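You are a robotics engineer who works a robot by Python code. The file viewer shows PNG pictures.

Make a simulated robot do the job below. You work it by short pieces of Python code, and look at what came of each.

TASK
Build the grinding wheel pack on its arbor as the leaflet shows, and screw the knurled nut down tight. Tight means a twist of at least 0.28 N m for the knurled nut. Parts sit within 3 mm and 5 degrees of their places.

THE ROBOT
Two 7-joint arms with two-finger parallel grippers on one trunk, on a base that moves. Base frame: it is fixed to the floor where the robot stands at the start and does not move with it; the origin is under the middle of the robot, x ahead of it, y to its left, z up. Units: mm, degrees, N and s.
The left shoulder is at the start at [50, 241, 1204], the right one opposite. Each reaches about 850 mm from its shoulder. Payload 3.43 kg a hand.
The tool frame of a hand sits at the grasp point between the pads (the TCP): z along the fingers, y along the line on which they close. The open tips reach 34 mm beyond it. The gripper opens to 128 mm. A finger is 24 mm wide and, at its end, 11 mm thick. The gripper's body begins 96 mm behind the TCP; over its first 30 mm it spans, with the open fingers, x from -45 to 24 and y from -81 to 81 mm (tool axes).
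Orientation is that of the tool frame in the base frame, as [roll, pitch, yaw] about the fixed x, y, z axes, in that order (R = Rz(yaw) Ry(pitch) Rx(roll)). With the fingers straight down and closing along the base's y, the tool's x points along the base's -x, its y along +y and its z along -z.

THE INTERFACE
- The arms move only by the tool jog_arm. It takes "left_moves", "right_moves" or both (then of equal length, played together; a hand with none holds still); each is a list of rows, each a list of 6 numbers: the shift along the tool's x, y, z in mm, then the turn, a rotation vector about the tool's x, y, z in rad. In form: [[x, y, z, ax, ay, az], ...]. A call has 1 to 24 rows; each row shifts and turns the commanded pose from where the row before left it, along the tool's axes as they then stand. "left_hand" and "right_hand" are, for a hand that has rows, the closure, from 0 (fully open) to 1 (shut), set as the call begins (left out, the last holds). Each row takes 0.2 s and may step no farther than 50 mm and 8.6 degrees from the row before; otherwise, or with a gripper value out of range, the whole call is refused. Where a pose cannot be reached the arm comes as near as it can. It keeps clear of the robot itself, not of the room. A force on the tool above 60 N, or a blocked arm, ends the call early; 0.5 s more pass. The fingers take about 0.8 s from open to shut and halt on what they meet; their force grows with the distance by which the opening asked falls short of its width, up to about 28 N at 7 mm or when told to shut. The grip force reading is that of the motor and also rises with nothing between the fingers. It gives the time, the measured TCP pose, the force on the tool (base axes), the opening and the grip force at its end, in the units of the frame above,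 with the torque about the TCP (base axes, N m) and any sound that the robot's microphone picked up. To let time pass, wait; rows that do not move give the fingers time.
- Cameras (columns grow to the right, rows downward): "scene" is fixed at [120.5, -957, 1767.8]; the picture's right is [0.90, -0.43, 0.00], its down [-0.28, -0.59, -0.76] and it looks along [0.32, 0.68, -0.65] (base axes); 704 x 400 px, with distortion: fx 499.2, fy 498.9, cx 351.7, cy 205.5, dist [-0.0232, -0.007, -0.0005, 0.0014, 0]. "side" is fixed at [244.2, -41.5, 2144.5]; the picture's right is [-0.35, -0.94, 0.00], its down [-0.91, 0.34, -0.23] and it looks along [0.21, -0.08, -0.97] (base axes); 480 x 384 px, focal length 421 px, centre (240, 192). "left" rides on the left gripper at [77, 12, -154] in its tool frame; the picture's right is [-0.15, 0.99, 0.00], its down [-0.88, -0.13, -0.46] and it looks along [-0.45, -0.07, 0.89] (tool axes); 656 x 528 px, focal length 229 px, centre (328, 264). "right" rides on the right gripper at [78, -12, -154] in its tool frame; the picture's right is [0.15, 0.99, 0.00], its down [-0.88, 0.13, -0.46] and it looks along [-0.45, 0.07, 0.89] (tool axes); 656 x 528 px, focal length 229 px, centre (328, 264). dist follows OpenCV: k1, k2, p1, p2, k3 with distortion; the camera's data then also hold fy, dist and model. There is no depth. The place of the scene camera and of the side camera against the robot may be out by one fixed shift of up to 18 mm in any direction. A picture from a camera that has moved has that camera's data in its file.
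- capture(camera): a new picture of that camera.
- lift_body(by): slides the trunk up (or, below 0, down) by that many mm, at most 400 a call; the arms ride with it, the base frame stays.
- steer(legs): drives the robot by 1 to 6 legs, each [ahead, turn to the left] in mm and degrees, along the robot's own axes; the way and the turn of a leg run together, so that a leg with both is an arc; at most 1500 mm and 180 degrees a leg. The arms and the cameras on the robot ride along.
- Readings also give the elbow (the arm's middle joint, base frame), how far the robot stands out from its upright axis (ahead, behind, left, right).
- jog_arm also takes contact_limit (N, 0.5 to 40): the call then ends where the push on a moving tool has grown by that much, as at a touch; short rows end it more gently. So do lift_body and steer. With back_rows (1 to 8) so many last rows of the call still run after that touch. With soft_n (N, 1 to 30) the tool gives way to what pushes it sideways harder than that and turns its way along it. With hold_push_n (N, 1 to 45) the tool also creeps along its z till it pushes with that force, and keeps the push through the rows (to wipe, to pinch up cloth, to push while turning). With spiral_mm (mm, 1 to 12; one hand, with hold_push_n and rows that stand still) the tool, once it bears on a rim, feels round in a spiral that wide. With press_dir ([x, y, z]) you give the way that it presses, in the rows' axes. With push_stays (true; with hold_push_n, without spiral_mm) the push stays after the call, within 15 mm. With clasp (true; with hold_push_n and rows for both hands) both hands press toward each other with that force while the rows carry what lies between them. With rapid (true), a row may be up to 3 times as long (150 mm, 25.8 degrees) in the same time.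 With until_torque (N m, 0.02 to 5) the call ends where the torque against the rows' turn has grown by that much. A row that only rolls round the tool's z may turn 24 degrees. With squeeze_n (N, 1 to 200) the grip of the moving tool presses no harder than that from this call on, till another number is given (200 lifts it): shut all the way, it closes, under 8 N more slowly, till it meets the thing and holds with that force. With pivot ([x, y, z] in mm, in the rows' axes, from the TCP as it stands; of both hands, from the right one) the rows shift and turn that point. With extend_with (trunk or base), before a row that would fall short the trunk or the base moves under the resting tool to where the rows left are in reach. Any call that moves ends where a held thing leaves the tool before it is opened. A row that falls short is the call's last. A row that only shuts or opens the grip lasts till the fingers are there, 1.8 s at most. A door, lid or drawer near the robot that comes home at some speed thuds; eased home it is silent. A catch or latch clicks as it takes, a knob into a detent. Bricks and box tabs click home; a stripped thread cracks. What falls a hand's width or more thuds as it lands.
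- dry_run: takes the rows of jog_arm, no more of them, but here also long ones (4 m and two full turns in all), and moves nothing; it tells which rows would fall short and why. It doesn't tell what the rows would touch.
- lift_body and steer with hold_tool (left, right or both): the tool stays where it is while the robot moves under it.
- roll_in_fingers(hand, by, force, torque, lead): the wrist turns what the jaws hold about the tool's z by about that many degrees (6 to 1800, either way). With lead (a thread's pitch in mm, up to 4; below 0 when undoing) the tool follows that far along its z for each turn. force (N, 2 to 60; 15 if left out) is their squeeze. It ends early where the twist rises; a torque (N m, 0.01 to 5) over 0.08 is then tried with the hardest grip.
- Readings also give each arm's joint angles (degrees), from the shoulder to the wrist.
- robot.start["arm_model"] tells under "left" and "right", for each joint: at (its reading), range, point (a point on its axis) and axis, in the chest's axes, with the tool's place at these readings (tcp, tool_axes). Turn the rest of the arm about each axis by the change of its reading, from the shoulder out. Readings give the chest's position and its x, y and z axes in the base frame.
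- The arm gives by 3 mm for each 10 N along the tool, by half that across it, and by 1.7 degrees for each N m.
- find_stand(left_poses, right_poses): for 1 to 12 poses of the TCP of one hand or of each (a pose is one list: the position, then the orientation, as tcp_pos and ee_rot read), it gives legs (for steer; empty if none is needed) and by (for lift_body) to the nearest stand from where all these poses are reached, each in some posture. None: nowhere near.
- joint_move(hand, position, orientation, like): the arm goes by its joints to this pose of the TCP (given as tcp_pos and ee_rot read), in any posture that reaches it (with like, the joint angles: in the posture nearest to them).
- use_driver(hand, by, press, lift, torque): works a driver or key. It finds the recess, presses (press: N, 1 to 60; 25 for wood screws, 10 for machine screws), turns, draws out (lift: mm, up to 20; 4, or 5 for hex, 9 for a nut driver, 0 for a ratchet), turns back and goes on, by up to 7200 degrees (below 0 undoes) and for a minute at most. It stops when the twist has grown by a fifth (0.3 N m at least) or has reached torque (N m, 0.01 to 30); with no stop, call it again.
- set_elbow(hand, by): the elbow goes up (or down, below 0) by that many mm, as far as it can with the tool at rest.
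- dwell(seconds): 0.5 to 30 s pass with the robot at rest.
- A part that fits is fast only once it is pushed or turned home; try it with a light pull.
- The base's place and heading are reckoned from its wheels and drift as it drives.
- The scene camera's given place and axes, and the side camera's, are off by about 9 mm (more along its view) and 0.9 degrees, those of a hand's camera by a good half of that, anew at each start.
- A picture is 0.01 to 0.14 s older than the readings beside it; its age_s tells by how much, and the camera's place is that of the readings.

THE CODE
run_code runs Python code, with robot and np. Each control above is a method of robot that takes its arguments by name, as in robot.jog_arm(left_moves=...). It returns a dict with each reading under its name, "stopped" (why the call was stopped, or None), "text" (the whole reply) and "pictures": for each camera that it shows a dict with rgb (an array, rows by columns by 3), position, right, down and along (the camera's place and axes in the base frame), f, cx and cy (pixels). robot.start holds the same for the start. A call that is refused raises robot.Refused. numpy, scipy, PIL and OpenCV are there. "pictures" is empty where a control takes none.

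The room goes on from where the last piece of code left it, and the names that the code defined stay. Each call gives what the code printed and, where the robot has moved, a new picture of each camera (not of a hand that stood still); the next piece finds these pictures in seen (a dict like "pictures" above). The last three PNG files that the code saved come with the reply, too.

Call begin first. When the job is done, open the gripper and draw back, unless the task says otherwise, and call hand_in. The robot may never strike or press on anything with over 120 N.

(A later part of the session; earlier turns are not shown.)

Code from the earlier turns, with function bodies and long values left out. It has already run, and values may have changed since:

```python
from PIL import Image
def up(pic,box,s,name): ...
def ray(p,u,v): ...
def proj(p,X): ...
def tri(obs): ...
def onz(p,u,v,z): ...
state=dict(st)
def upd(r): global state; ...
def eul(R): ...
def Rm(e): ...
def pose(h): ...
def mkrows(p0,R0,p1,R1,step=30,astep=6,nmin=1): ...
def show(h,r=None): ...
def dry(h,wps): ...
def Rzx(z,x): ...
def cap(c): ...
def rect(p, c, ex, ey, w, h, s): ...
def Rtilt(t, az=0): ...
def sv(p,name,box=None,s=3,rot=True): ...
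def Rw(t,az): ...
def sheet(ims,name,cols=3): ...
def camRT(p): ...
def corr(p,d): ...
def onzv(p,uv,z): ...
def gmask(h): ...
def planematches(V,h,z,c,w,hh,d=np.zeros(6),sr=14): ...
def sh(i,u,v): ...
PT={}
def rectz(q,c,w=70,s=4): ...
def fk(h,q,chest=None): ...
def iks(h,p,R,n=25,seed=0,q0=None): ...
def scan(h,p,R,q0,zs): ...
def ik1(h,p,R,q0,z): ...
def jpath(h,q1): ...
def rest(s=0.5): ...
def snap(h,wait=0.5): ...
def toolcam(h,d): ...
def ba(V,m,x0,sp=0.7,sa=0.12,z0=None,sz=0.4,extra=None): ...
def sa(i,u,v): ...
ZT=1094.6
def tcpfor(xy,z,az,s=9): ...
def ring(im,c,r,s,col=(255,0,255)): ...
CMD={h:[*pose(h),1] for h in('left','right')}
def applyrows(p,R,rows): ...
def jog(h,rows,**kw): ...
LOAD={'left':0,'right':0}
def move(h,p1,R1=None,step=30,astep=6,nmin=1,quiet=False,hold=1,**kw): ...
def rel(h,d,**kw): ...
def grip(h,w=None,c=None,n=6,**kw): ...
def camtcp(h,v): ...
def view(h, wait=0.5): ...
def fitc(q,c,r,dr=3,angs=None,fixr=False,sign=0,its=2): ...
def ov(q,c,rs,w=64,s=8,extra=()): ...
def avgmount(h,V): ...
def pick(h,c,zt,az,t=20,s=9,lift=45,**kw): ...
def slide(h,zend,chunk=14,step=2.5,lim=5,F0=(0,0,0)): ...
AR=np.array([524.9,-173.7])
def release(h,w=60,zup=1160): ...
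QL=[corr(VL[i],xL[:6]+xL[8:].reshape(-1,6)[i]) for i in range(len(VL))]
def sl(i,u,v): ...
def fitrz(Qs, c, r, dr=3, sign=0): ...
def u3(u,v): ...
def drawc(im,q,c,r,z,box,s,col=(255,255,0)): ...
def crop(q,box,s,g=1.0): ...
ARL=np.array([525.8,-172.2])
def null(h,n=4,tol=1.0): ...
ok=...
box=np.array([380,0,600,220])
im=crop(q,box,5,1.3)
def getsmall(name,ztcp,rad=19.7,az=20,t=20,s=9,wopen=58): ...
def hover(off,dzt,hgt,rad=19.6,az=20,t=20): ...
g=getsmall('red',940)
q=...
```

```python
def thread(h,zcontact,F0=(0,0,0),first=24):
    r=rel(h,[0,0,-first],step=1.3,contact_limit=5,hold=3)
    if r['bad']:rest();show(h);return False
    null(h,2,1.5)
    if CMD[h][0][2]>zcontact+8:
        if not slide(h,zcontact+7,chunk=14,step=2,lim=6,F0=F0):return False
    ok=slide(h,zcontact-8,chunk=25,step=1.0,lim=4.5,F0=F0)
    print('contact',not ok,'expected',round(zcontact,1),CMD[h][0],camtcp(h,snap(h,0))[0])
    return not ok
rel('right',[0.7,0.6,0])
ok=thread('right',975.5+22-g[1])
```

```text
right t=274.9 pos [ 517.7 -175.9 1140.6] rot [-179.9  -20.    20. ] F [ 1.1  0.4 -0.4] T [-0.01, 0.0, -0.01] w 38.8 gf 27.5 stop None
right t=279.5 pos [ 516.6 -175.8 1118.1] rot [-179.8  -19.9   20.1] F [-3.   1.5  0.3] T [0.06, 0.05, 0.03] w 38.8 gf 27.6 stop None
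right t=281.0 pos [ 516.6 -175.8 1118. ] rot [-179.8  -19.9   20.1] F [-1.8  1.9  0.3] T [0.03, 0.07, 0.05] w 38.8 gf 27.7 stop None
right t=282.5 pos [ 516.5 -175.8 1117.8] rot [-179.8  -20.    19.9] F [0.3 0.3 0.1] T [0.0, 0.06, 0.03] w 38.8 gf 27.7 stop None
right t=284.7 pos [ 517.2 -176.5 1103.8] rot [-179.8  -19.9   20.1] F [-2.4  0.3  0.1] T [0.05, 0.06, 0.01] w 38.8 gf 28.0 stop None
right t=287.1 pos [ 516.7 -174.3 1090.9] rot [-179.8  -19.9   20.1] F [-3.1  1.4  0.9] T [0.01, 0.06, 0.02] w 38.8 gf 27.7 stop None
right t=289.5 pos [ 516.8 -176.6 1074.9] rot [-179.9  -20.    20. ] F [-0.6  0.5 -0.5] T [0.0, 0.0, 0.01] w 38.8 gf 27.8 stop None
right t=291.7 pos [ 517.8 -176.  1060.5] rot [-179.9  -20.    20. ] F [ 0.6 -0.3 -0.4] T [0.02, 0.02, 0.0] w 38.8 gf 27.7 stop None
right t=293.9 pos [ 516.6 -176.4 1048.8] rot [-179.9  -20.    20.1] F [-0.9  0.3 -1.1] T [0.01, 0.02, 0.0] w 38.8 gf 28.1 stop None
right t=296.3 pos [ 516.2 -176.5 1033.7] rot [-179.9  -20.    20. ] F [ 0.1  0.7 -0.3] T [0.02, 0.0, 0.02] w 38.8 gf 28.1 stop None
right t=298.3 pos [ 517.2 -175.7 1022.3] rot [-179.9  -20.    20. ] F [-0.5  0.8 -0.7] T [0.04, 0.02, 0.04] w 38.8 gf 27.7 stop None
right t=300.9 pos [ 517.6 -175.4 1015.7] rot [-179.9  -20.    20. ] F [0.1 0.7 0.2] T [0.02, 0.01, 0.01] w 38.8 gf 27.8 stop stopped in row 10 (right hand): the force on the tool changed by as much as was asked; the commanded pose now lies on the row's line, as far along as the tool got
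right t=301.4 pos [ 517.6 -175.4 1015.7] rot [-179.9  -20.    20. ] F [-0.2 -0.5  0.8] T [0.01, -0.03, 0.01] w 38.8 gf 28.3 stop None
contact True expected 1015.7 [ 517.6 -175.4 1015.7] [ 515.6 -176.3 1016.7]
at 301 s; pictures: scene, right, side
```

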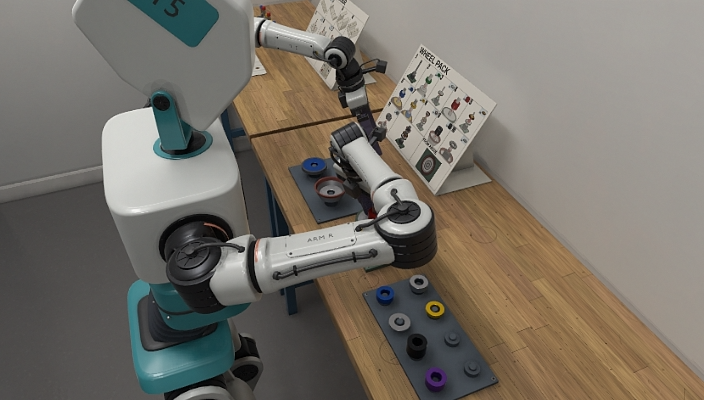

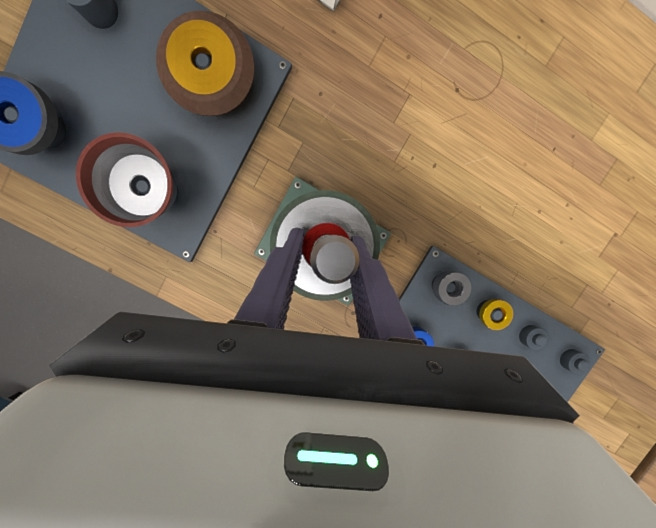

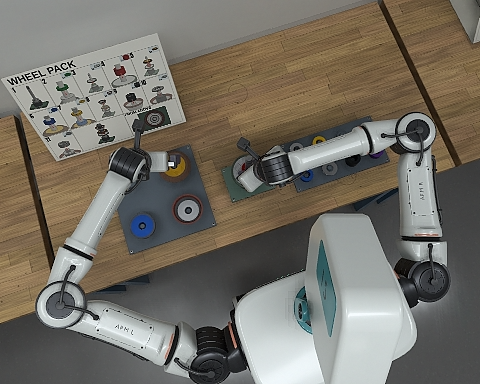

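```python
release('right',w=58)
move('right',[530,-440,1160],Rw(20,20),quiet=True)
move('right',[530,-480,1060],Rw(20,20))
R=Rw(20,-20)
grip('left',w=124)
move('left',tcpfor(PT['dish'],1040,-20),R)
move('left',tcpfor(PT['dish'],980,-20),R,step=12)
q=view('left')
c,r_,e=fitc(q,PT['dish'],34.1);print(c,r_,e,fitc(q,c,10.5,2),fitc(q,[*c[:2],917],50),CMD['left'][0])
ims=[ov(q,c,[10.5,34,50],130,6)]
if e<0.3 and np.linalg.norm(c[:2]-PT['dish'][:2])<3 and pick('left',c,943,-20,s=8.5):
    dzt=924.5-CMD['left'][0][2]
    r=rel('left',[0,0,14],step=2,hold=3)
    r=rel('left',[0,0,50],step=8,hold=3)
    q=view('left');show('left')
    c2,r_,e=fitc(q,[*c[:2],CMD['left'][0][2]+dzt],34);print(c2,r_,e,fitc(q,c2,10.3,2),CMD['left'][0])
    ims.append(ov(q,c2,[10.3,34,50],130,6))
sheet(ims,'a.png',2)
```

```text
right t=303.6 pos [ 517.6 -175.4 1015.7] rot [-179.9  -20.    20. ] F [-0.1  0.1 -0.4] T [-0.03, 0.0, -0.02] w 57.9 gf 0.0 stop None
right t=307.3 pos [ 516.6 -175.5 1160.8] rot [-179.9  -20.    20. ] F [-0.4  0.2  0.4] T [0.01, 0.01, -0.01] w 57.9 gf 0.1 stop None
right t=311.0 pos [ 528.6 -482.4 1060.2] rot [-179.9  -20.    20.1] F [-0.3 -0.1  0.3] T [-0.01, -0.01, 0.03] w 57.9 gf 0.1 stop None
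left t=312.3 pos [ 626.7   67.6 1061.8] rot [-179.9  -20.1  -20.1] F [-0.3  0.3 -0.4] T [-0.01, 0.02, -0.04] w 124.3 gf 0.1 stop None
left t=313.1 pos [ 627.    27.7 1040.2] rot [-179.8  -20.1  -20.1] F [-0.4  0.   0.4] T [-0.01, 0.01, -0.02] w 124.3 gf 0.1 stop None
left t=314.9 pos [625.   27.9 980.7] rot [-179.9  -20.1  -20.1] F [ 0.1 -0.1  0.3] T [0.02, 0.03, -0.01] w 124.3 gf 0.1 stop None
[633.4  23.8 924.5] 34.16 0.01 (array([633.4,  23.8, 924.5]), 10.18, 0.11) (array([633.7,  23.7, 917. ]), 49.4, 0.1) [625.2  27.6 980.2]
left t=318.3 pos [626.   26.4 942.2] rot [-179.9  -20.1  -20.1] F [ 0.8 -0.3 -0.3] T [-0.03, -0.02, 0.03] w 124.3 gf 0.1 stop None
left t=320.7 pos [625.9  26.3 942.2] rot [-179.9  -20.1  -20.1] F [0.  1.2 0. ] T [0.05, -0.03, 0.03] w 99.1 gf 28.4 stop None
left t=321.2 pos [625.9  26.3 942.2] rot [-179.9  -20.1  -20.1] F [0.4 0.7 0.1] T [0.05, -0.03, 0.01] w 99.1 gf 28.3 stop None
left t=323.3 pos [625.8  25.5 955.9] rot [-179.9  -20.1  -20.1] F [ 0.6  0.2 -2.2] T [0.01, 0.02, -0.01] w 99.1 gf 28.0 stop None
left t=325.4 pos [ 625.2   28.6 1005.5] rot [-179.9  -20.1  -20.1] F [-0.3 -0.1 -1.2] T [-0.02, 0.03, 0.0] w 99.1 gf 28.0 stop None
left t=325.9 pos [ 625.2   28.7 1005.3] rot [-180.   -20.1  -20.1] F [ 0.3 -1.5 -1.5] T [-0.01, 0.03, 0.02] w 99.1 gf 28.1 stop None
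[633.3  24.  988. ] 34.04 0.06 (array([633.6,  24. , 988. ]), 10.24, 0.1) [ 625.5   26.9 1006.3]
at 326 s; pictures: scene, right, left, side, a.png
```

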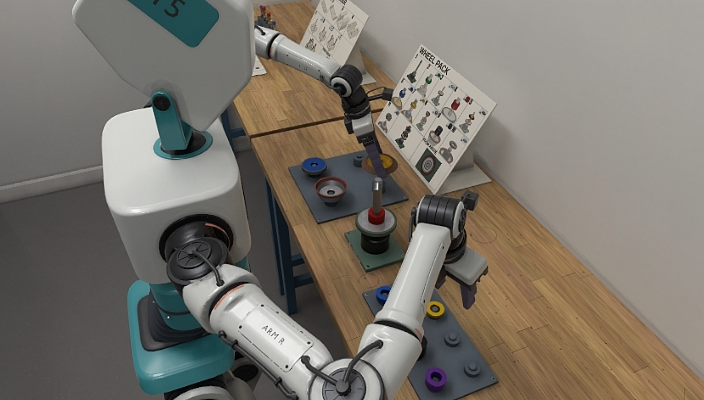

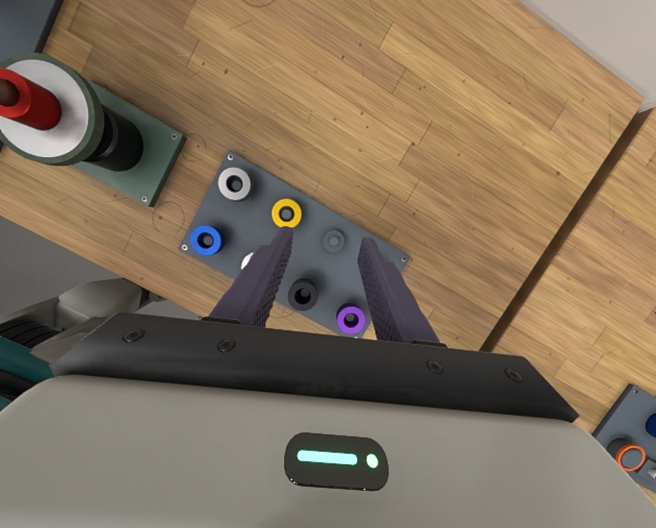

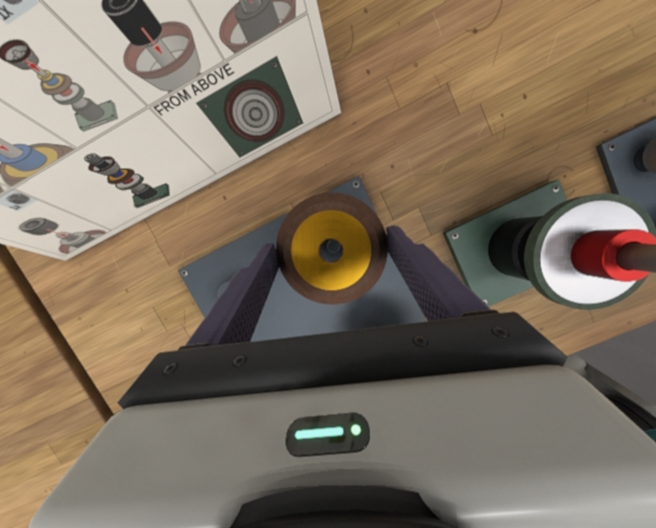

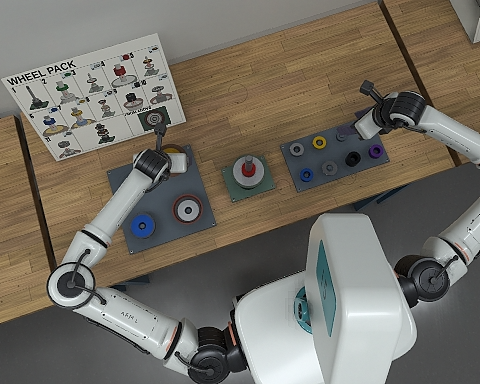

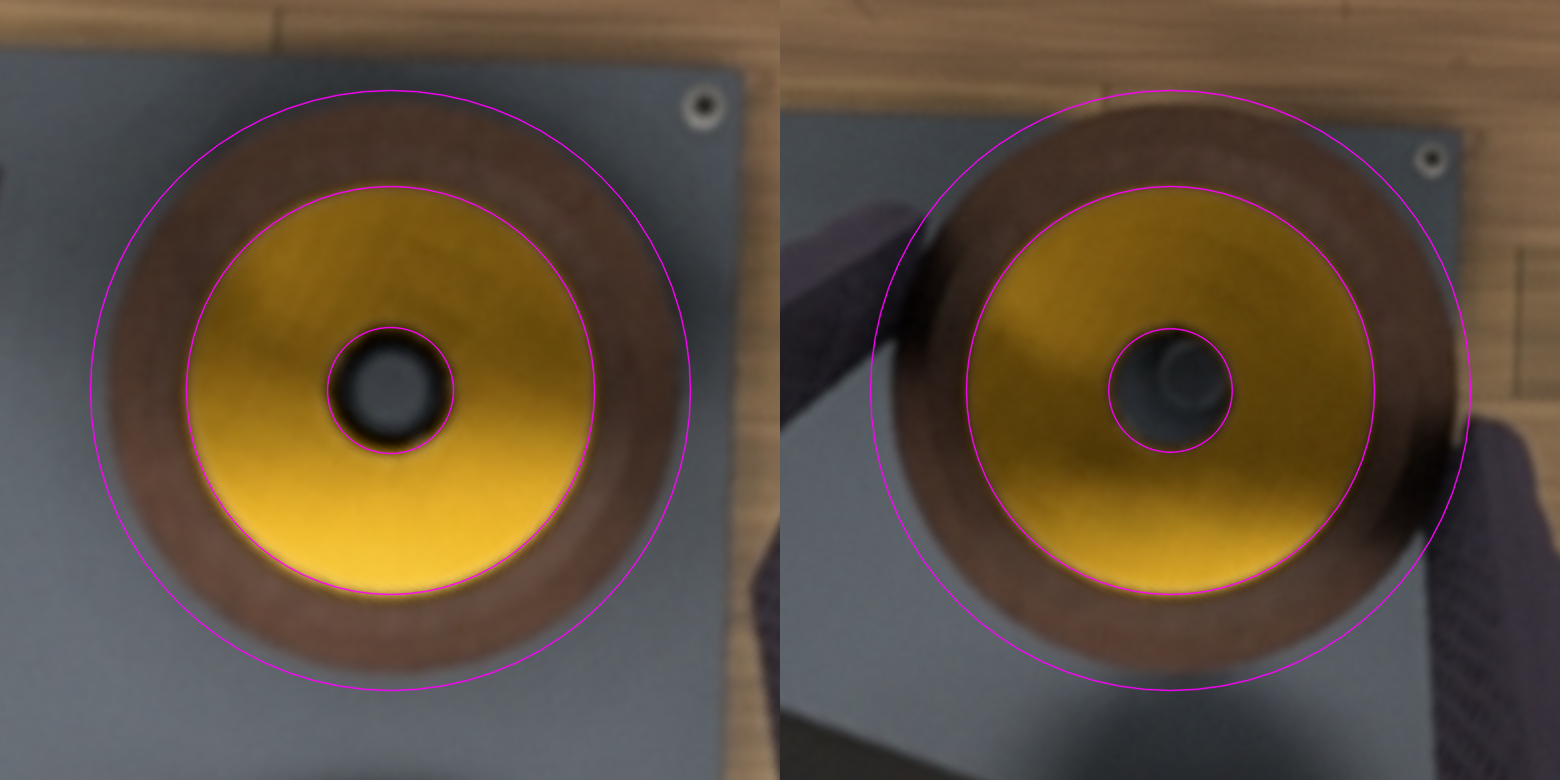

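```python
LOAD['left']=1.6
ARL=np.array([525.3,-172.4])
off=c2[:2]-CMD['left'][0][:2]
move('left',[600,20,1160],R,step=15)
move('left',[*(ARL-off),1160],R,step=15)
move('left',[*(ARL-off),ZT+6+9-dzt],R,step=6)
q=view('left')
ch,r_,e=fitc(q,[*ARL,CMD['left'][0][2]+dzt],34);print('part',ch,r_,e,CMD['left'][0])
sheet([ov(q,ch,[34,10.3],110,6),ov(q,[*ARL,ZT],[7.5,10],44,15)],'a.png',2)
```

```text
left t=328.5 pos [ 599.8   20.5 1159.4] rot [180.  -20.  -20.2] F [ 0.5  0.6 -1.9] T [0.01, 0.01, 0.01] w 99.1 gf 28.3 stop None
left t=331.9 pos [ 517.9 -169.  1160.3] rot [180.  -20.  -20.2] F [ 0.  -0.1 -2.2] T [0.01, 0.0, -0.02] w 99.1 gf 28.0 stop None
left t=333.3 pos [ 517.3 -170.  1129.5] rot [-179.9  -20.   -20.2] F [ 0.1 -0.4 -1.5] T [0.01, 0.01, -0.02] w 99.1 gf 27.7 stop None
part [ 525.2 -172.5 1110. ] 34.02 0.01 [ 517.4 -169.6 1128.3]
at 334 s; pictures: scene, left, side, a.png
```

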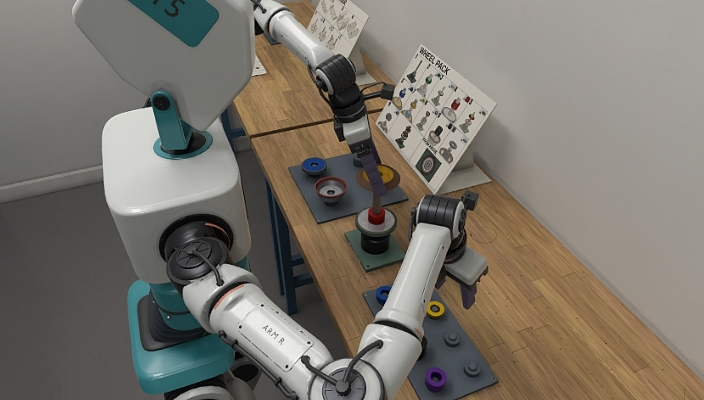

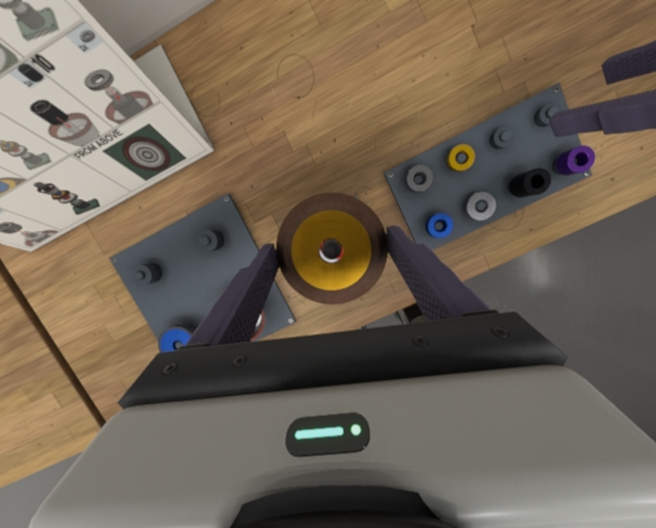

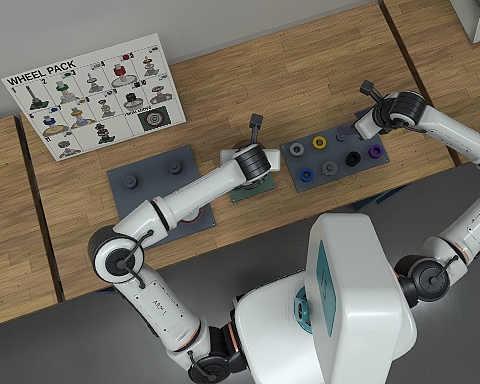

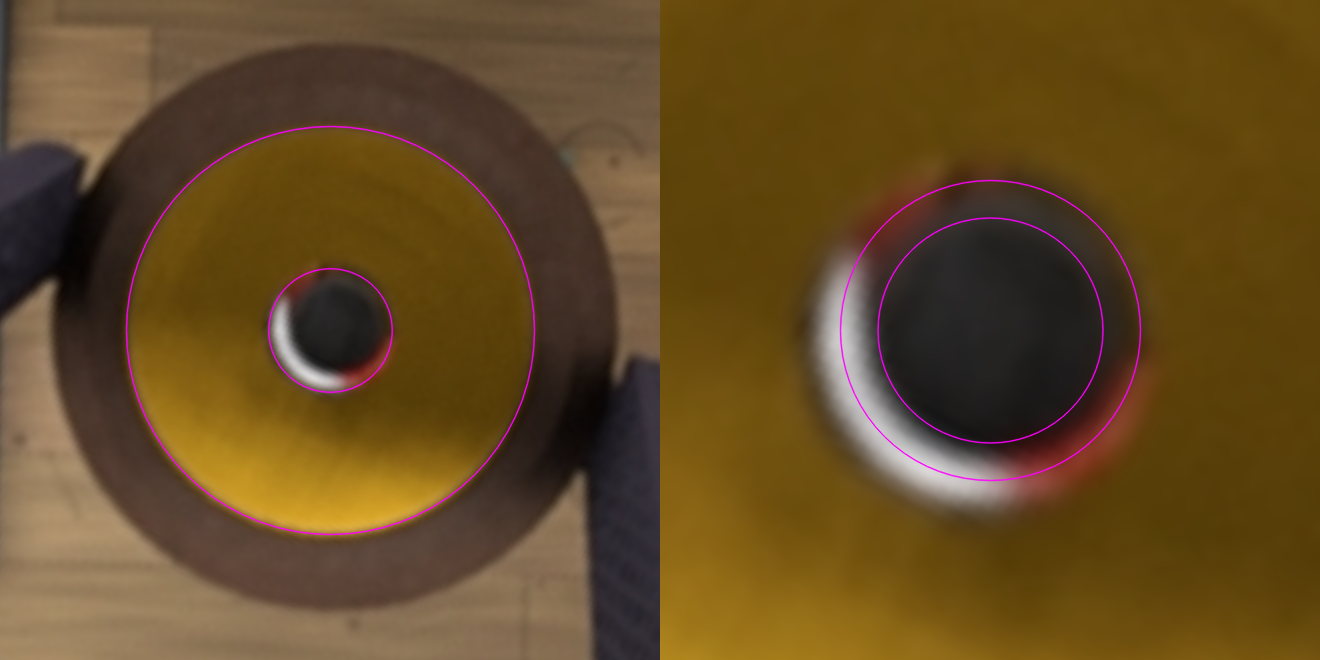

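```python
rel('left',[0.2,-0.1,0])
ok=thread('left',1026,F0=(0,0,-1.7),first=20)
```

```text
left t=334.3 pos [ 518.1 -169.2 1128.1] rot [-179.9  -20.1  -20.2] F [-0.1 -0.3 -1.6] T [0.04, 0.03, -0.04] w 99.1 gf 27.8 stop None
left t=338.3 pos [ 518.  -170.1 1107.5] rot [-179.9  -20.1  -20.2] F [ 0.   0.7 -1.8] T [0.01, 0.02, 0.02] w 99.1 gf 28.4 stop None
left t=341.3 pos [ 517.8 -169.8 1093.8] rot [-179.9  -20.1  -20.2] F [ 0.1  0.1 -1.1] T [0.01, 0.0, 0.01] w 99.1 gf 28.1 stop None
left t=343.5 pos [ 517.2 -169.5 1079.3] rot [-179.9  -20.1  -20.2] F [ 0.  -1.3 -0.9] T [-0.02, 0.02, -0.02] w 99.1 gf 27.7 stop None
left t=345.9 pos [ 517.6 -169.8 1066.4] rot [-179.9  -20.1  -20.2] F [-0.7  0.4 -1.5] T [0.0, 0.01, 0.01] w 99.1 gf 28.2 stop None
left t=348.1 pos [ 517.6 -169.2 1050.3] rot [-179.9  -20.1  -20.2] F [ 0.4 -0.2 -1.8] T [0.04, 0.07, 0.02] w 99.1 gf 27.8 stop None
left t=350.3 pos [ 517.3 -169.8 1038.9] rot [-179.9  -20.1  -20.2] F [-2.6  1.6  0. ] T [0.04, 0.08, 0.02] w 99.1 gf 27.7 stop None
left t=351.7 pos [ 517.7 -169.5 1033.7] rot [-179.8  -20.1  -20. ] F [-1.1 -0.8 -1.9] T [0.0, 0.01, 0.0] w 99.1 gf 27.9 stop None
left t=353.7 pos [ 517.1 -169.  1027.9] rot [-179.8  -20.1  -20. ] F [-0.6 -0.7  0.6] T [0.03, -0.04, -0.01] w 99.1 gf 27.7 stop stopped in row 7 (left hand): the force on the tool changed by as much as was asked; the commanded pose now lies on the row's line, as far along as the tool got
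left t=354.2 pos [ 517.1 -169.  1027.9] rot [-179.8  -20.1  -20. ] F [-0.1  0.3 -0.4] T [-0.01, -0.04, -0.03] w 99.1 gf 28.2 stop None
contact True expected 1026 [ 517.1 -169.  1027.9] [ 517.  -169.9 1030.9]
at 354 s; pictures: scene, left, side
```

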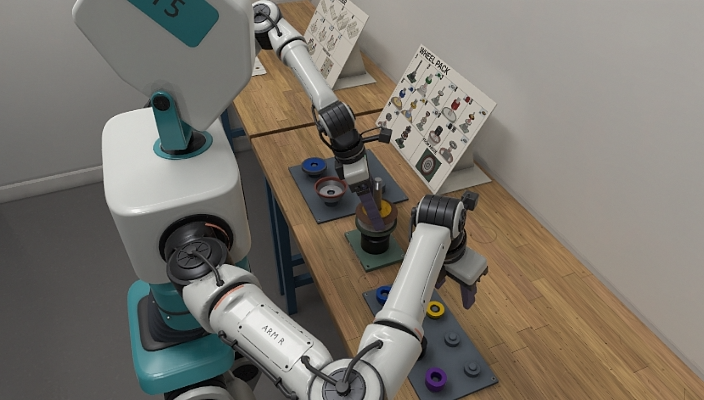

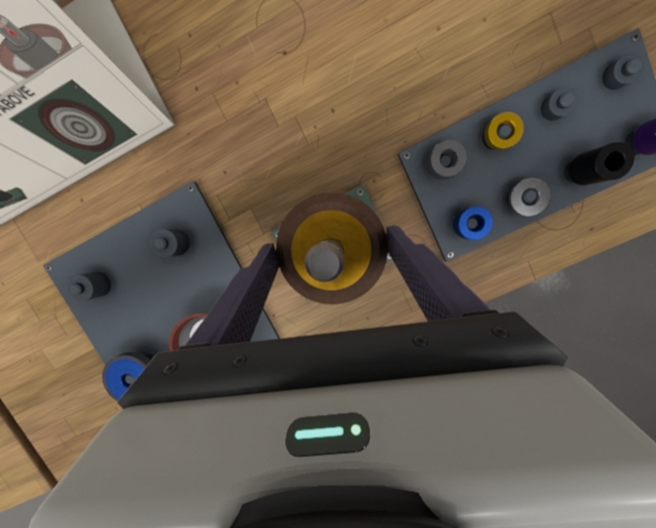

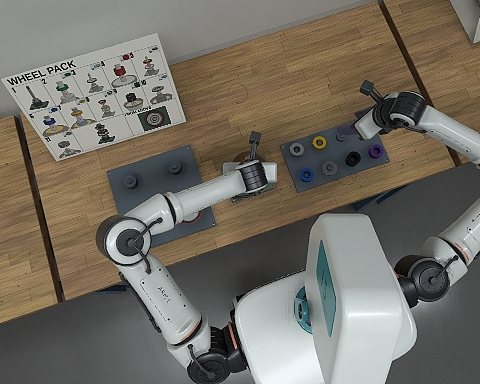

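```python
LOAD['left']=0
release('left',w=124)
move('left',[540,40,1160],Rw(20,-20),quiet=True)
move('left',[560,90,1060],Rw(20,-20),step=20)
qd=view('left');print('dish top',fitc(qd,[*ARL,1009],34,4))
g=getsmall('blue',936.5)
if g is not None:ch,q=hover(*g,14)
```

```text
left t=356.1 pos [ 516.8 -168.8 1027.8] rot [-179.8  -20.1  -20. ] F [-1.3 -0.2  0.5] T [0.0, 0.0, -0.02] w 124.4 gf 0.1 stop None
left t=359.4 pos [ 516.8 -169.6 1161.3] rot [-179.8  -20.2  -20. ] F [0.5 0.3 0.6] T [-0.02, -0.02, -0.02] w 124.4 gf 0.0 stop None
left t=363.4 pos [ 560.5   88.9 1058.8] rot [179.8 -19.8 -20.2] F [ 0.3  0.4 -0.7] T [0.0, -0.03, -0.01] w 124.4 gf 0.1 stop None
dish top (array([ 525.1, -174.3, 1009. ]), 34.53, 0.04)
right t=367.2 pos [ 461.  -342.4  964.2] rot [-179.9  -20.    20. ] F [0.4 0.2 0.6] T [-0.03, 0.02, 0.01] w 57.9 gf 0.1 stop None
blue [ 467.  -338.6  914. ] 19.7 0.1
right t=370.2 pos [ 458.3 -342.2  936.9] rot [-179.9  -19.8   20. ] F [ 0.6  0.  -0.6] T [0.0, 0.03, 0.0] w 57.9 gf 0.1 stop None
right t=372.6 pos [ 458.3 -342.1  936.9] rot [-179.9  -20.    20.2] F [0.5 0.5 0.2] T [0.02, 0.08, 0.01] w 38.4 gf 28.1 stop None
right t=373.1 pos [ 458.3 -342.1  936.9] rot [-179.9  -20.    20.1] F [ 0.2  0.2 -0.5] T [-0.01, -0.04, 0.01] w 38.4 gf 28.5 stop None
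right t=376.1 pos [ 460.  -341.2  989.5] rot [-179.9  -19.9   20.1] F [ 0.3 -0.4 -0.4] T [-0.04, 0.01, 0.01] w 38.4 gf 28.1 stop None
held [ 467.8 -338.8  967.8] 19.74 0.04 (array([ 468.5, -338.1,  967.8]), 10.16, 0.19)
right t=381.7 pos [ 514.4 -177.3 1138.9] rot [-179.9  -20.    20.1] F [ 0.6  0.3 -0.9] T [-0.03, 0.01, -0.02] w 38.4 gf 28.3 stop None
part [ 524.5 -174.  1115.8] 19.62 0.05 [ 515.6 -176.7 1138.4]
at 382 s; pictures: scene, right, left, side, a.png, b.png
```

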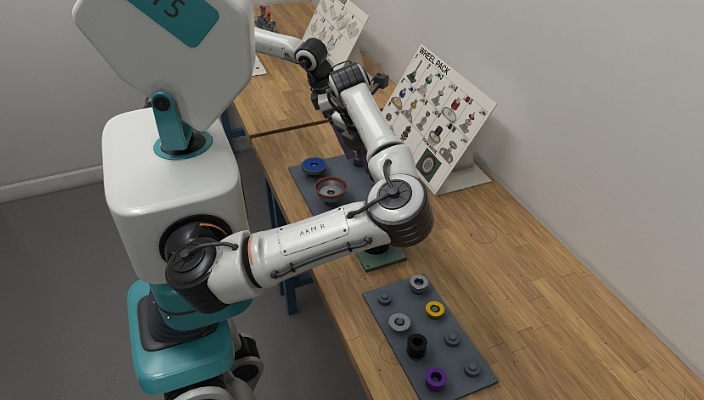

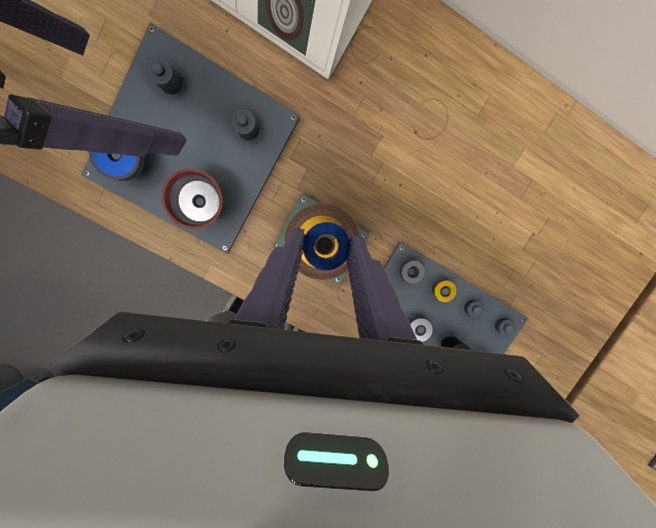

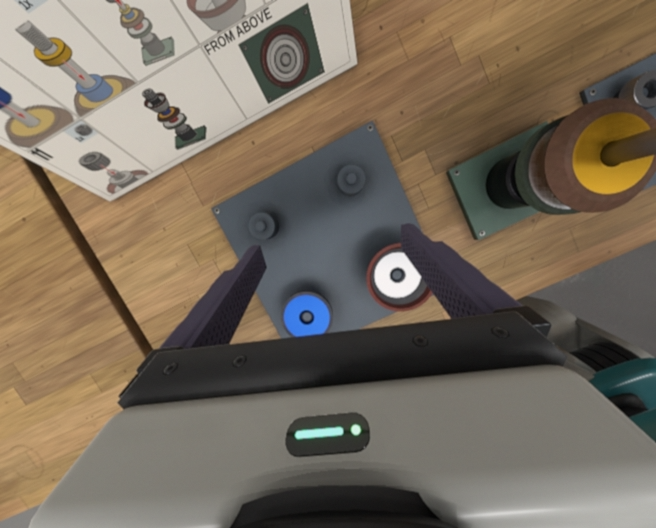

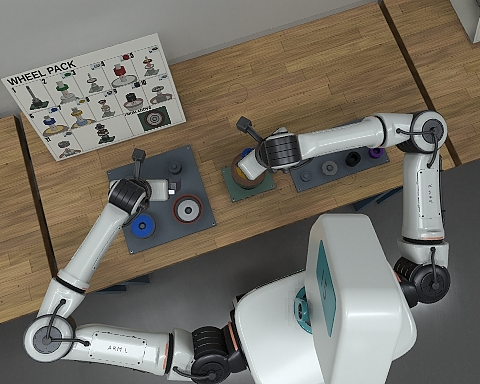

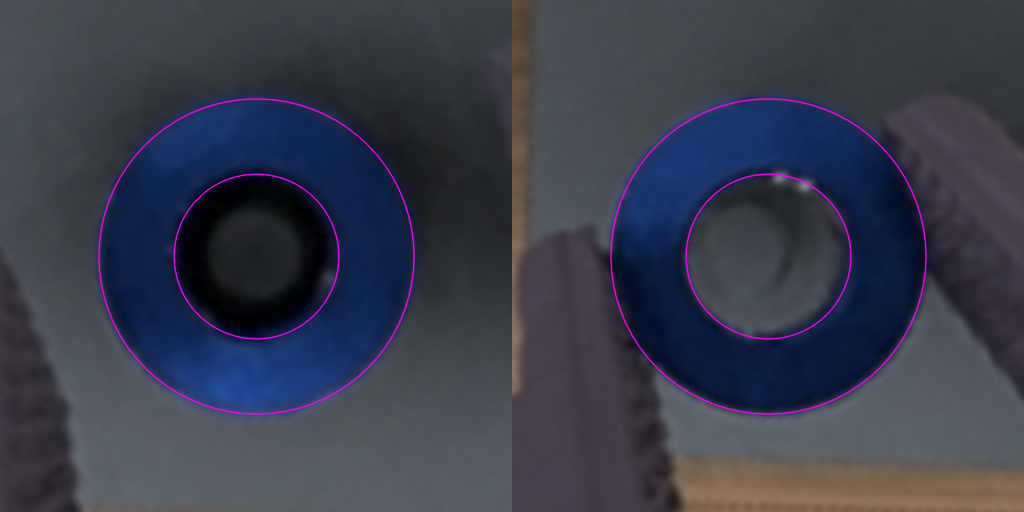

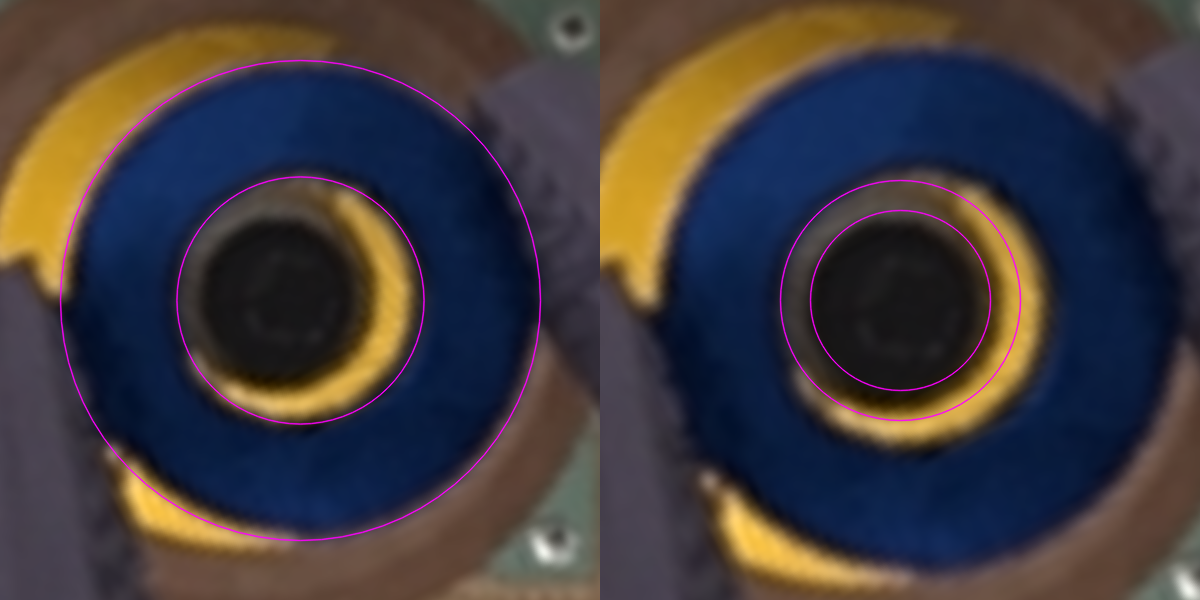

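```python
rel('right',[-0.3,0.7,0])
ok=thread('right',1010+14-g[1])
```

```text
right t=382.7 pos [ 516.4 -176.  1138.5] rot [-179.9  -20.    20.1] F [ 1.1 -0.6 -0.2] T [0.0, 0.03, 0.0] w 38.4 gf 28.0 stop None
right t=387.3 pos [ 516.3 -175.9 1114.5] rot [-179.9  -20.    20.1] F [ 1.  -0.2 -0.6] T [0.01, 0.02, 0.01] w 38.4 gf 28.1 stop None
right t=390.3 pos [ 515.8 -176.  1101. ] rot [179.8 -20.   19.9] F [-0.6 -2.  -0.2] T [-0.08, 0.02, -0.04] w 38.4 gf 27.6 stop None
right t=392.7 pos [ 514.6 -175.4 1086.3] rot [180.  -19.9  20. ] F [ 0.5 -0.2 -0.3] T [-0.01, 0.0, 0.01] w 38.4 gf 28.4 stop None
right t=394.9 pos [ 515.8 -175.  1071.2] rot [180.  -19.9  20. ] F [0.1 0.3 0.5] T [0.02, -0.02, 0.02] w 38.4 gf 28.4 stop None
right t=397.1 pos [ 515.7 -175.5 1057.4] rot [180.  -20.1  20. ] F [ 1.  -1.   0.2] T [-0.04, -0.04, -0.03] w 38.4 gf 27.7 stop None
right t=398.5 pos [ 516.  -175.7 1053.4] rot [179.9 -20.1  20. ] F [ 0.6 -0.6 -0.7] T [0.01, -0.01, -0.01] w 38.4 gf 27.6 stop None
right t=401.0 pos [ 515.3 -175.7 1046.8] rot [179.9 -20.1  20. ] F [ 0.1 -0.8  1.6] T [0.01, 0.0, 0.02] w 38.4 gf 28.3 stop stopped in row 10 (right hand): the force on the tool changed by as much as was asked; the commanded pose now lies on the row's line, as far along as the tool got
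right t=401.5 pos [ 515.3 -175.7 1046.8] rot [179.9 -20.1  20. ] F [ 0.1 -0.3 -0.1] T [0.02, 0.0, -0.01] w 38.4 gf 28.0 stop None
contact True expected 1046.6 [ 515.3 -175.7 1046.8] [ 516.5 -175.4 1046.8]
at 402 s; pictures: scene, right, side
```

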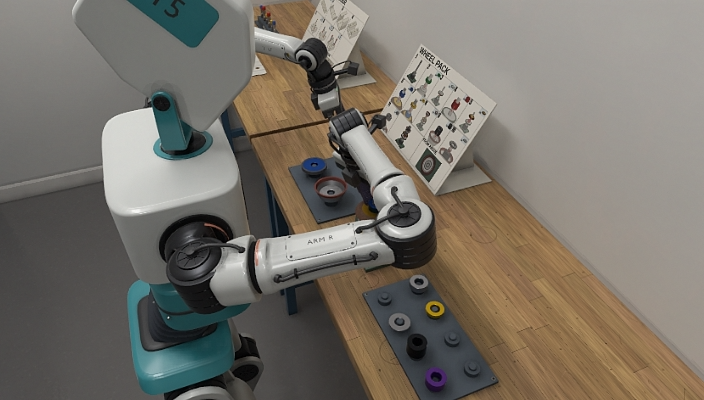

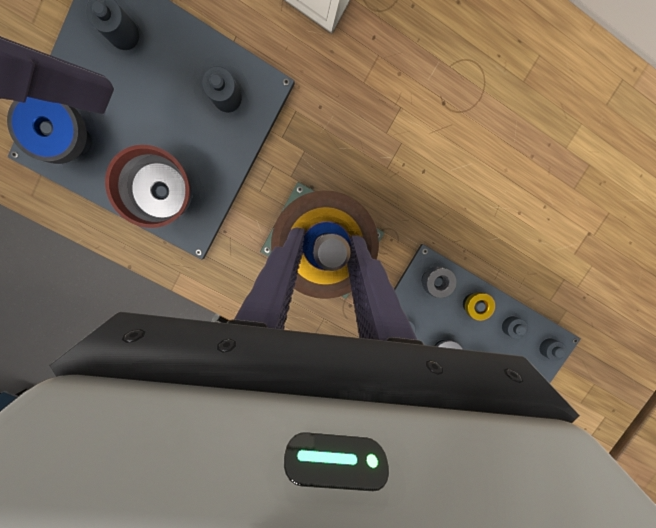

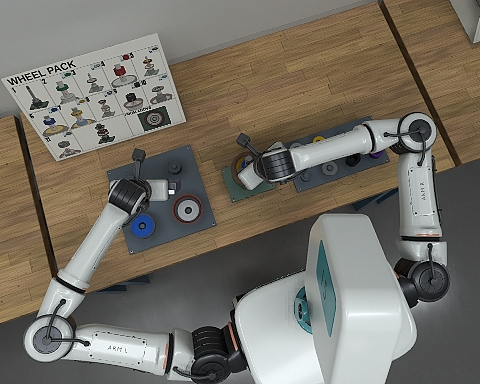

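```python
release('right',w=58)
move('right',[530,-380,1160],Rw(20,20),quiet=True)
g=getsmall('yellow',934.5,s=8)
if g is not None:ch,q=hover(*g,8)
```

```text
right t=403.5 pos [ 515.3 -175.7 1046.9] rot [179.9 -20.1  20. ] F [-0.1  0.7  0.2] T [-0.02, 0.0, 0.01] w 58.6 gf 0.0 stop None
right t=406.6 pos [ 516.7 -176.1 1161. ] rot [179.9 -20.1  20. ] F [ 0.8 -0.7  0.2] T [-0.03, 0.0, 0.01] w 58.6 gf 0.1 stop None
right t=411.7 pos [ 541.4 -420.1  965.8] rot [179.9 -20.1  20. ] F [ 0.  -0.3  0. ] T [-0.01, 0.01, 0.0] w 58.6 gf 0.1 stop None
yellow [ 549.1 -416.4  908. ] 19.78 0.09
right t=414.7 pos [ 542.1 -419.2  934.4] rot [179.9 -20.1  20. ] F [0.3 0.5 0. ] T [0.0, -0.01, 0.01] w 58.6 gf 0.1 stop None
right t=417.1 pos [ 542.1 -419.   934.4] rot [179.9 -20.1  20. ] F [ 0.9 -0.3  0.5] T [-0.03, 0.0, 0.0] w 38.3 gf 28.0 stop None
right t=417.6 pos [ 542.1 -419.   934.4] rot [179.9 -20.1  20. ] F [0.  0.3 0. ] T [0.01, 0.0, -0.02] w 38.3 gf 27.7 stop None
right t=420.5 pos [ 540.6 -418.3  988.5] rot [179.9 -20.1  20. ] F [-0.3 -0.2 -0.2] T [-0.03, -0.01, 0.0] w 38.3 gf 28.1 stop None
held [ 548.7 -416.9  961.7] 19.61 0.12 (array([ 549. , -416.5,  961.7]), 10.18, 0.19)
right t=426.6 pos [ 515.8 -176.  1135.9] rot [180. -20.  20.] F [ 0.5 -0.5  0.4] T [-0.03, 0.0, 0.0] w 38.3 gf 28.2 stop None
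part [ 524.2 -173.4 1109.6] 19.46 0.15 [ 517.  -175.9 1136. ]
at 427 s; pictures: scene, right, side, a.png, b.png
```

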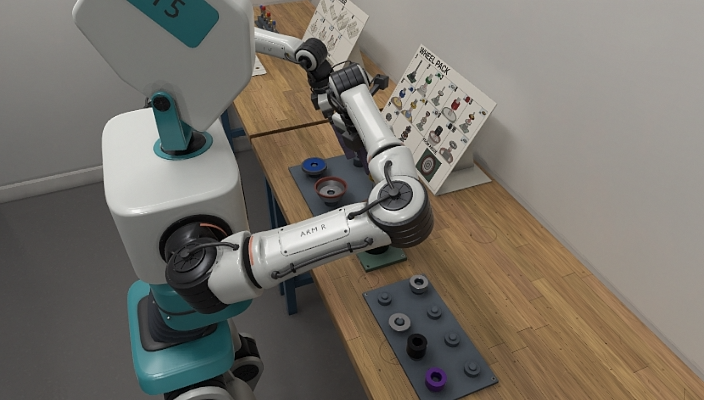

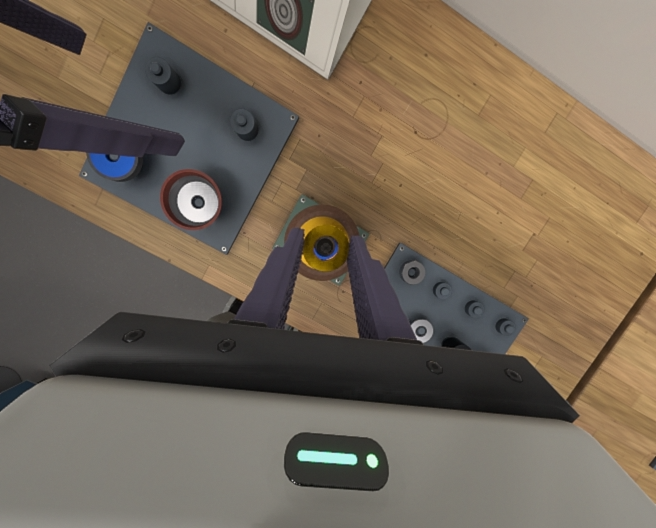

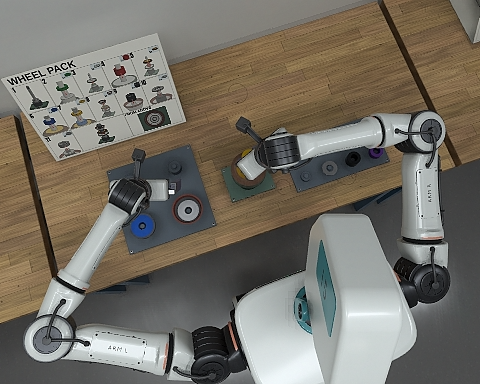

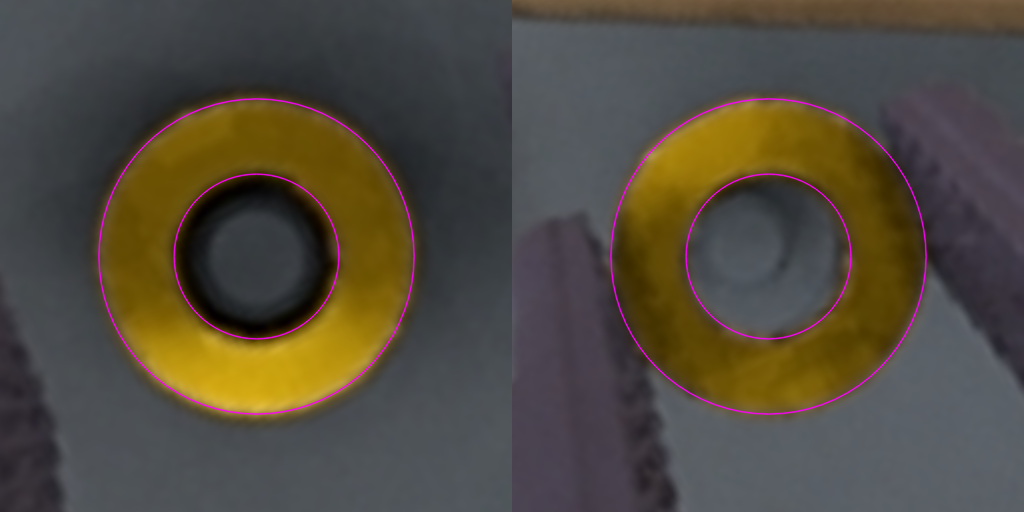

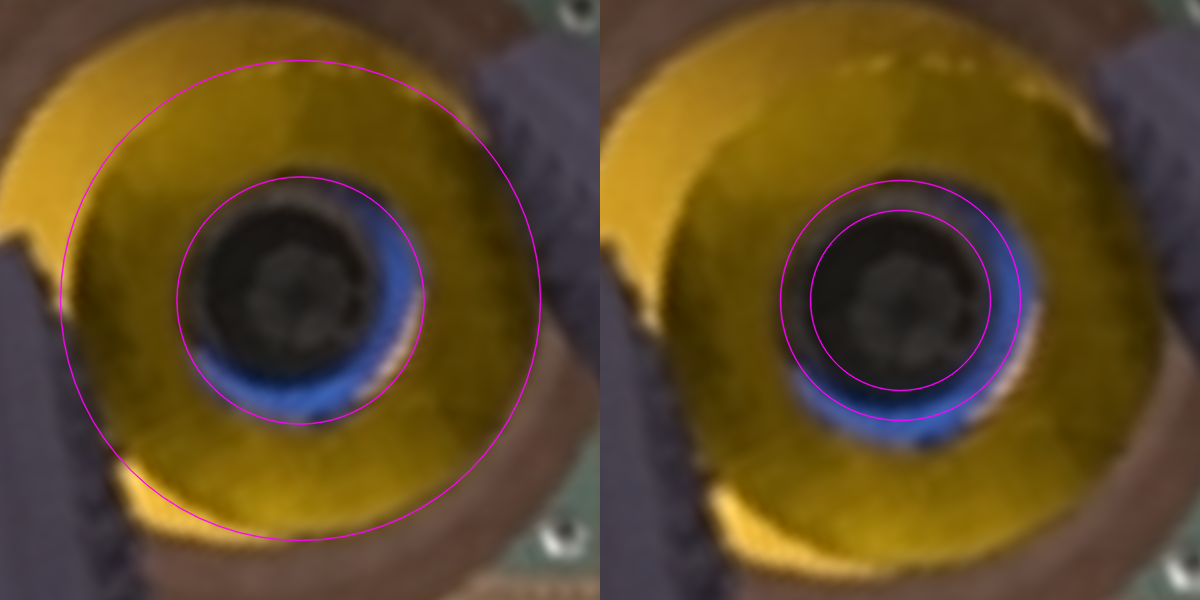

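```python
rel('right',[0.2,0.3,0])
ok=thread('right',1024+8-g[1],first=22)
```

```text
right t=427.6 pos [ 517.7 -175.1 1135.5] rot [180.  -20.   19.9] F [ 0.2  0.  -0.1] T [0.01, -0.02, 0.01] w 38.3 gf 28.2 stop None
right t=431.8 pos [ 518.7 -175.2 1113.4] rot [180. -20.  20.] F [-0.5  0.7 -0.4] T [0.01, 0.0, -0.04] w 38.3 gf 27.7 stop None
right t=434.8 pos [ 516.8 -175.6 1099.2] rot [180.  -20.   19.9] F [0.1 0.1 0.3] T [0.02, 0.01, 0.01] w 38.3 gf 28.2 stop None
right t=437.0 pos [ 517.4 -174.9 1086.3] rot [180. -20.  20.] F [-0.5  0.5  0.1] T [-0.01, -0.01, -0.03] w 38.3 gf 27.8 stop None
right t=439.2 pos [ 516.5 -176.5 1071.9] rot [180.  -20.   19.9] F [ 0.1  0.8 -0.2] T [0.01, 0.0, 0.0] w 38.3 gf 27.8 stop None
right t=440.8 pos [ 518.  -175.4 1066.7] rot [180. -20.  20.] F [ 0.1 -1.2 -0.1] T [0.0, 0.02, -0.01] w 38.3 gf 27.7 stop None
right t=441.8 pos [ 518.  -175.4 1066.8] rot [180. -20.  20.] F [ 0.5 -0.2 -0.5] T [-0.01, 0.01, -0.01] w 38.3 gf 27.9 stop None
right t=442.8 pos [ 517.4 -175.1 1065.7] rot [180. -20.  20.] F [-0.3  0.2  0.3] T [0.03, 0.02, 0.0] w 38.3 gf 28.2 stop None
right t=445.1 pos [ 517.6 -174.9 1060.9] rot [180.  -20.   19.9] F [ 0.3 -0.1 -0.1] T [0.0, 0.03, -0.01] w 38.3 gf 27.7 stop stopped in row 9 (right hand): the force on the tool changed by as much as was asked; the commanded pose now lies on the row's line, as far along as the tool got
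right t=445.6 pos [ 517.5 -174.8 1059.6] rot [180. -20.  20.] F [-0.3  0.4  0.8] T [0.04, 0.0, -0.01] w 38.3 gf 28.0 stop None
contact True expected 1058.5 [ 517.6 -174.9 1060.9] [ 518.2 -175.5 1060.1]
at 446 s; pictures: scene, right, side
```

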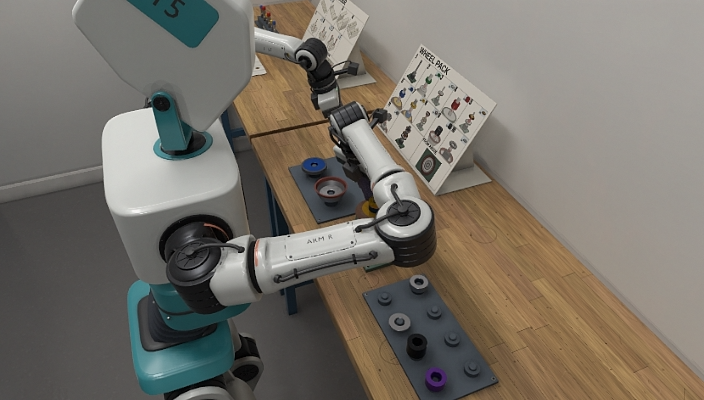

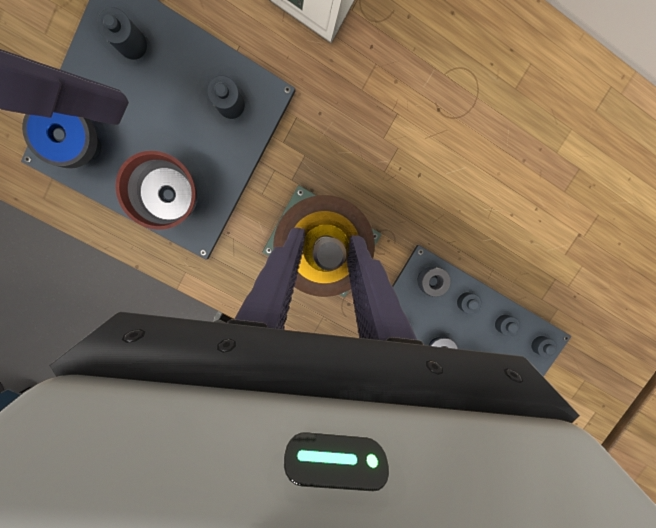

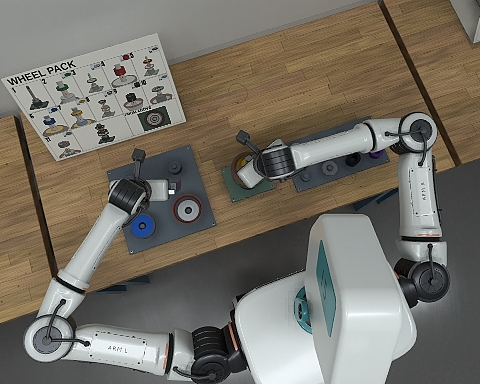

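```python
release('right',w=58)
move('right',[530,-440,1160],Rw(20,20),quiet=True)
move('right',[530,-480,1060],Rw(20,20))
print('rim',fitrz([QL[i] for i in(3,4,5,7,8,9)],[*PT['cup'][:2],945],43.5,dr=2.5))
R=Rw(20,-20)
move('left',tcpfor(PT['cup'],1060,-20),R)
move('left',tcpfor(PT['cup'],1000,-20),R,step=12)
q=view('left')
c,r_,e=fitc(q,PT['cup'],31.5,sign=-1);print(c,r_,e,fitc(q,c,10.5,2),fitc(q,[*c[:2],945],44,2),CMD['left'][0],state['left_joint angles'])
Image.fromarray(ov(q,c,[10.5,31.5],130,6)).save('a.png')
```

```text
right t=447.6 pos [ 517.5 -174.8 1059.6] rot [180. -20.  20.] F [ 0.5  0.3 -0.1] T [0.0, -0.02, 0.02] w 58.4 gf 0.2 stop None
right t=450.5 pos [ 516.9 -176.7 1159.3] rot [-179.9  -20.    20. ] F [-0.8 -0.4  1.3] T [-0.02, 0.01, -0.03] w 58.4 gf 0.0 stop None
right t=454.4 pos [ 528.9 -480.3 1060.2] rot [180. -20.  20.] F [1.  0.1 0.1] T [-0.04, 0.05, 0.0] w 58.4 gf 0.0 stop None
rim (array([490.4,  28.8, 943.6]), 44.425, 6, np.float64(0.3))
left t=455.6 pos [ 483.6   29.4 1061.5] rot [-180.   -19.9  -20. ] F [ 0.6 -0.1  0.6] T [0.03, 0.0, 0.02] w 124.4 gf 0.1 stop None
left t=457.2 pos [481.6  30.3 998.7] rot [180.  -19.8 -20.2] F [-0.6 -0.4 -0.4] T [-0.01, 0.01, -0.01] w 124.4 gf 0.0 stop None
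[490.4  29.4 924.5] 31.21 0.09 (array([490.6,  29.4, 924.5]), 10.1, 0.11) (array([491. ,  29.1, 945. ]), 44.18, 0.11) [481.7  31.6 999.7] [120.5, 59.0, -121.6, 132.6, -98.4, 64.2, 55.4]
at 458 s; pictures: scene, right, left, side, a.png
```

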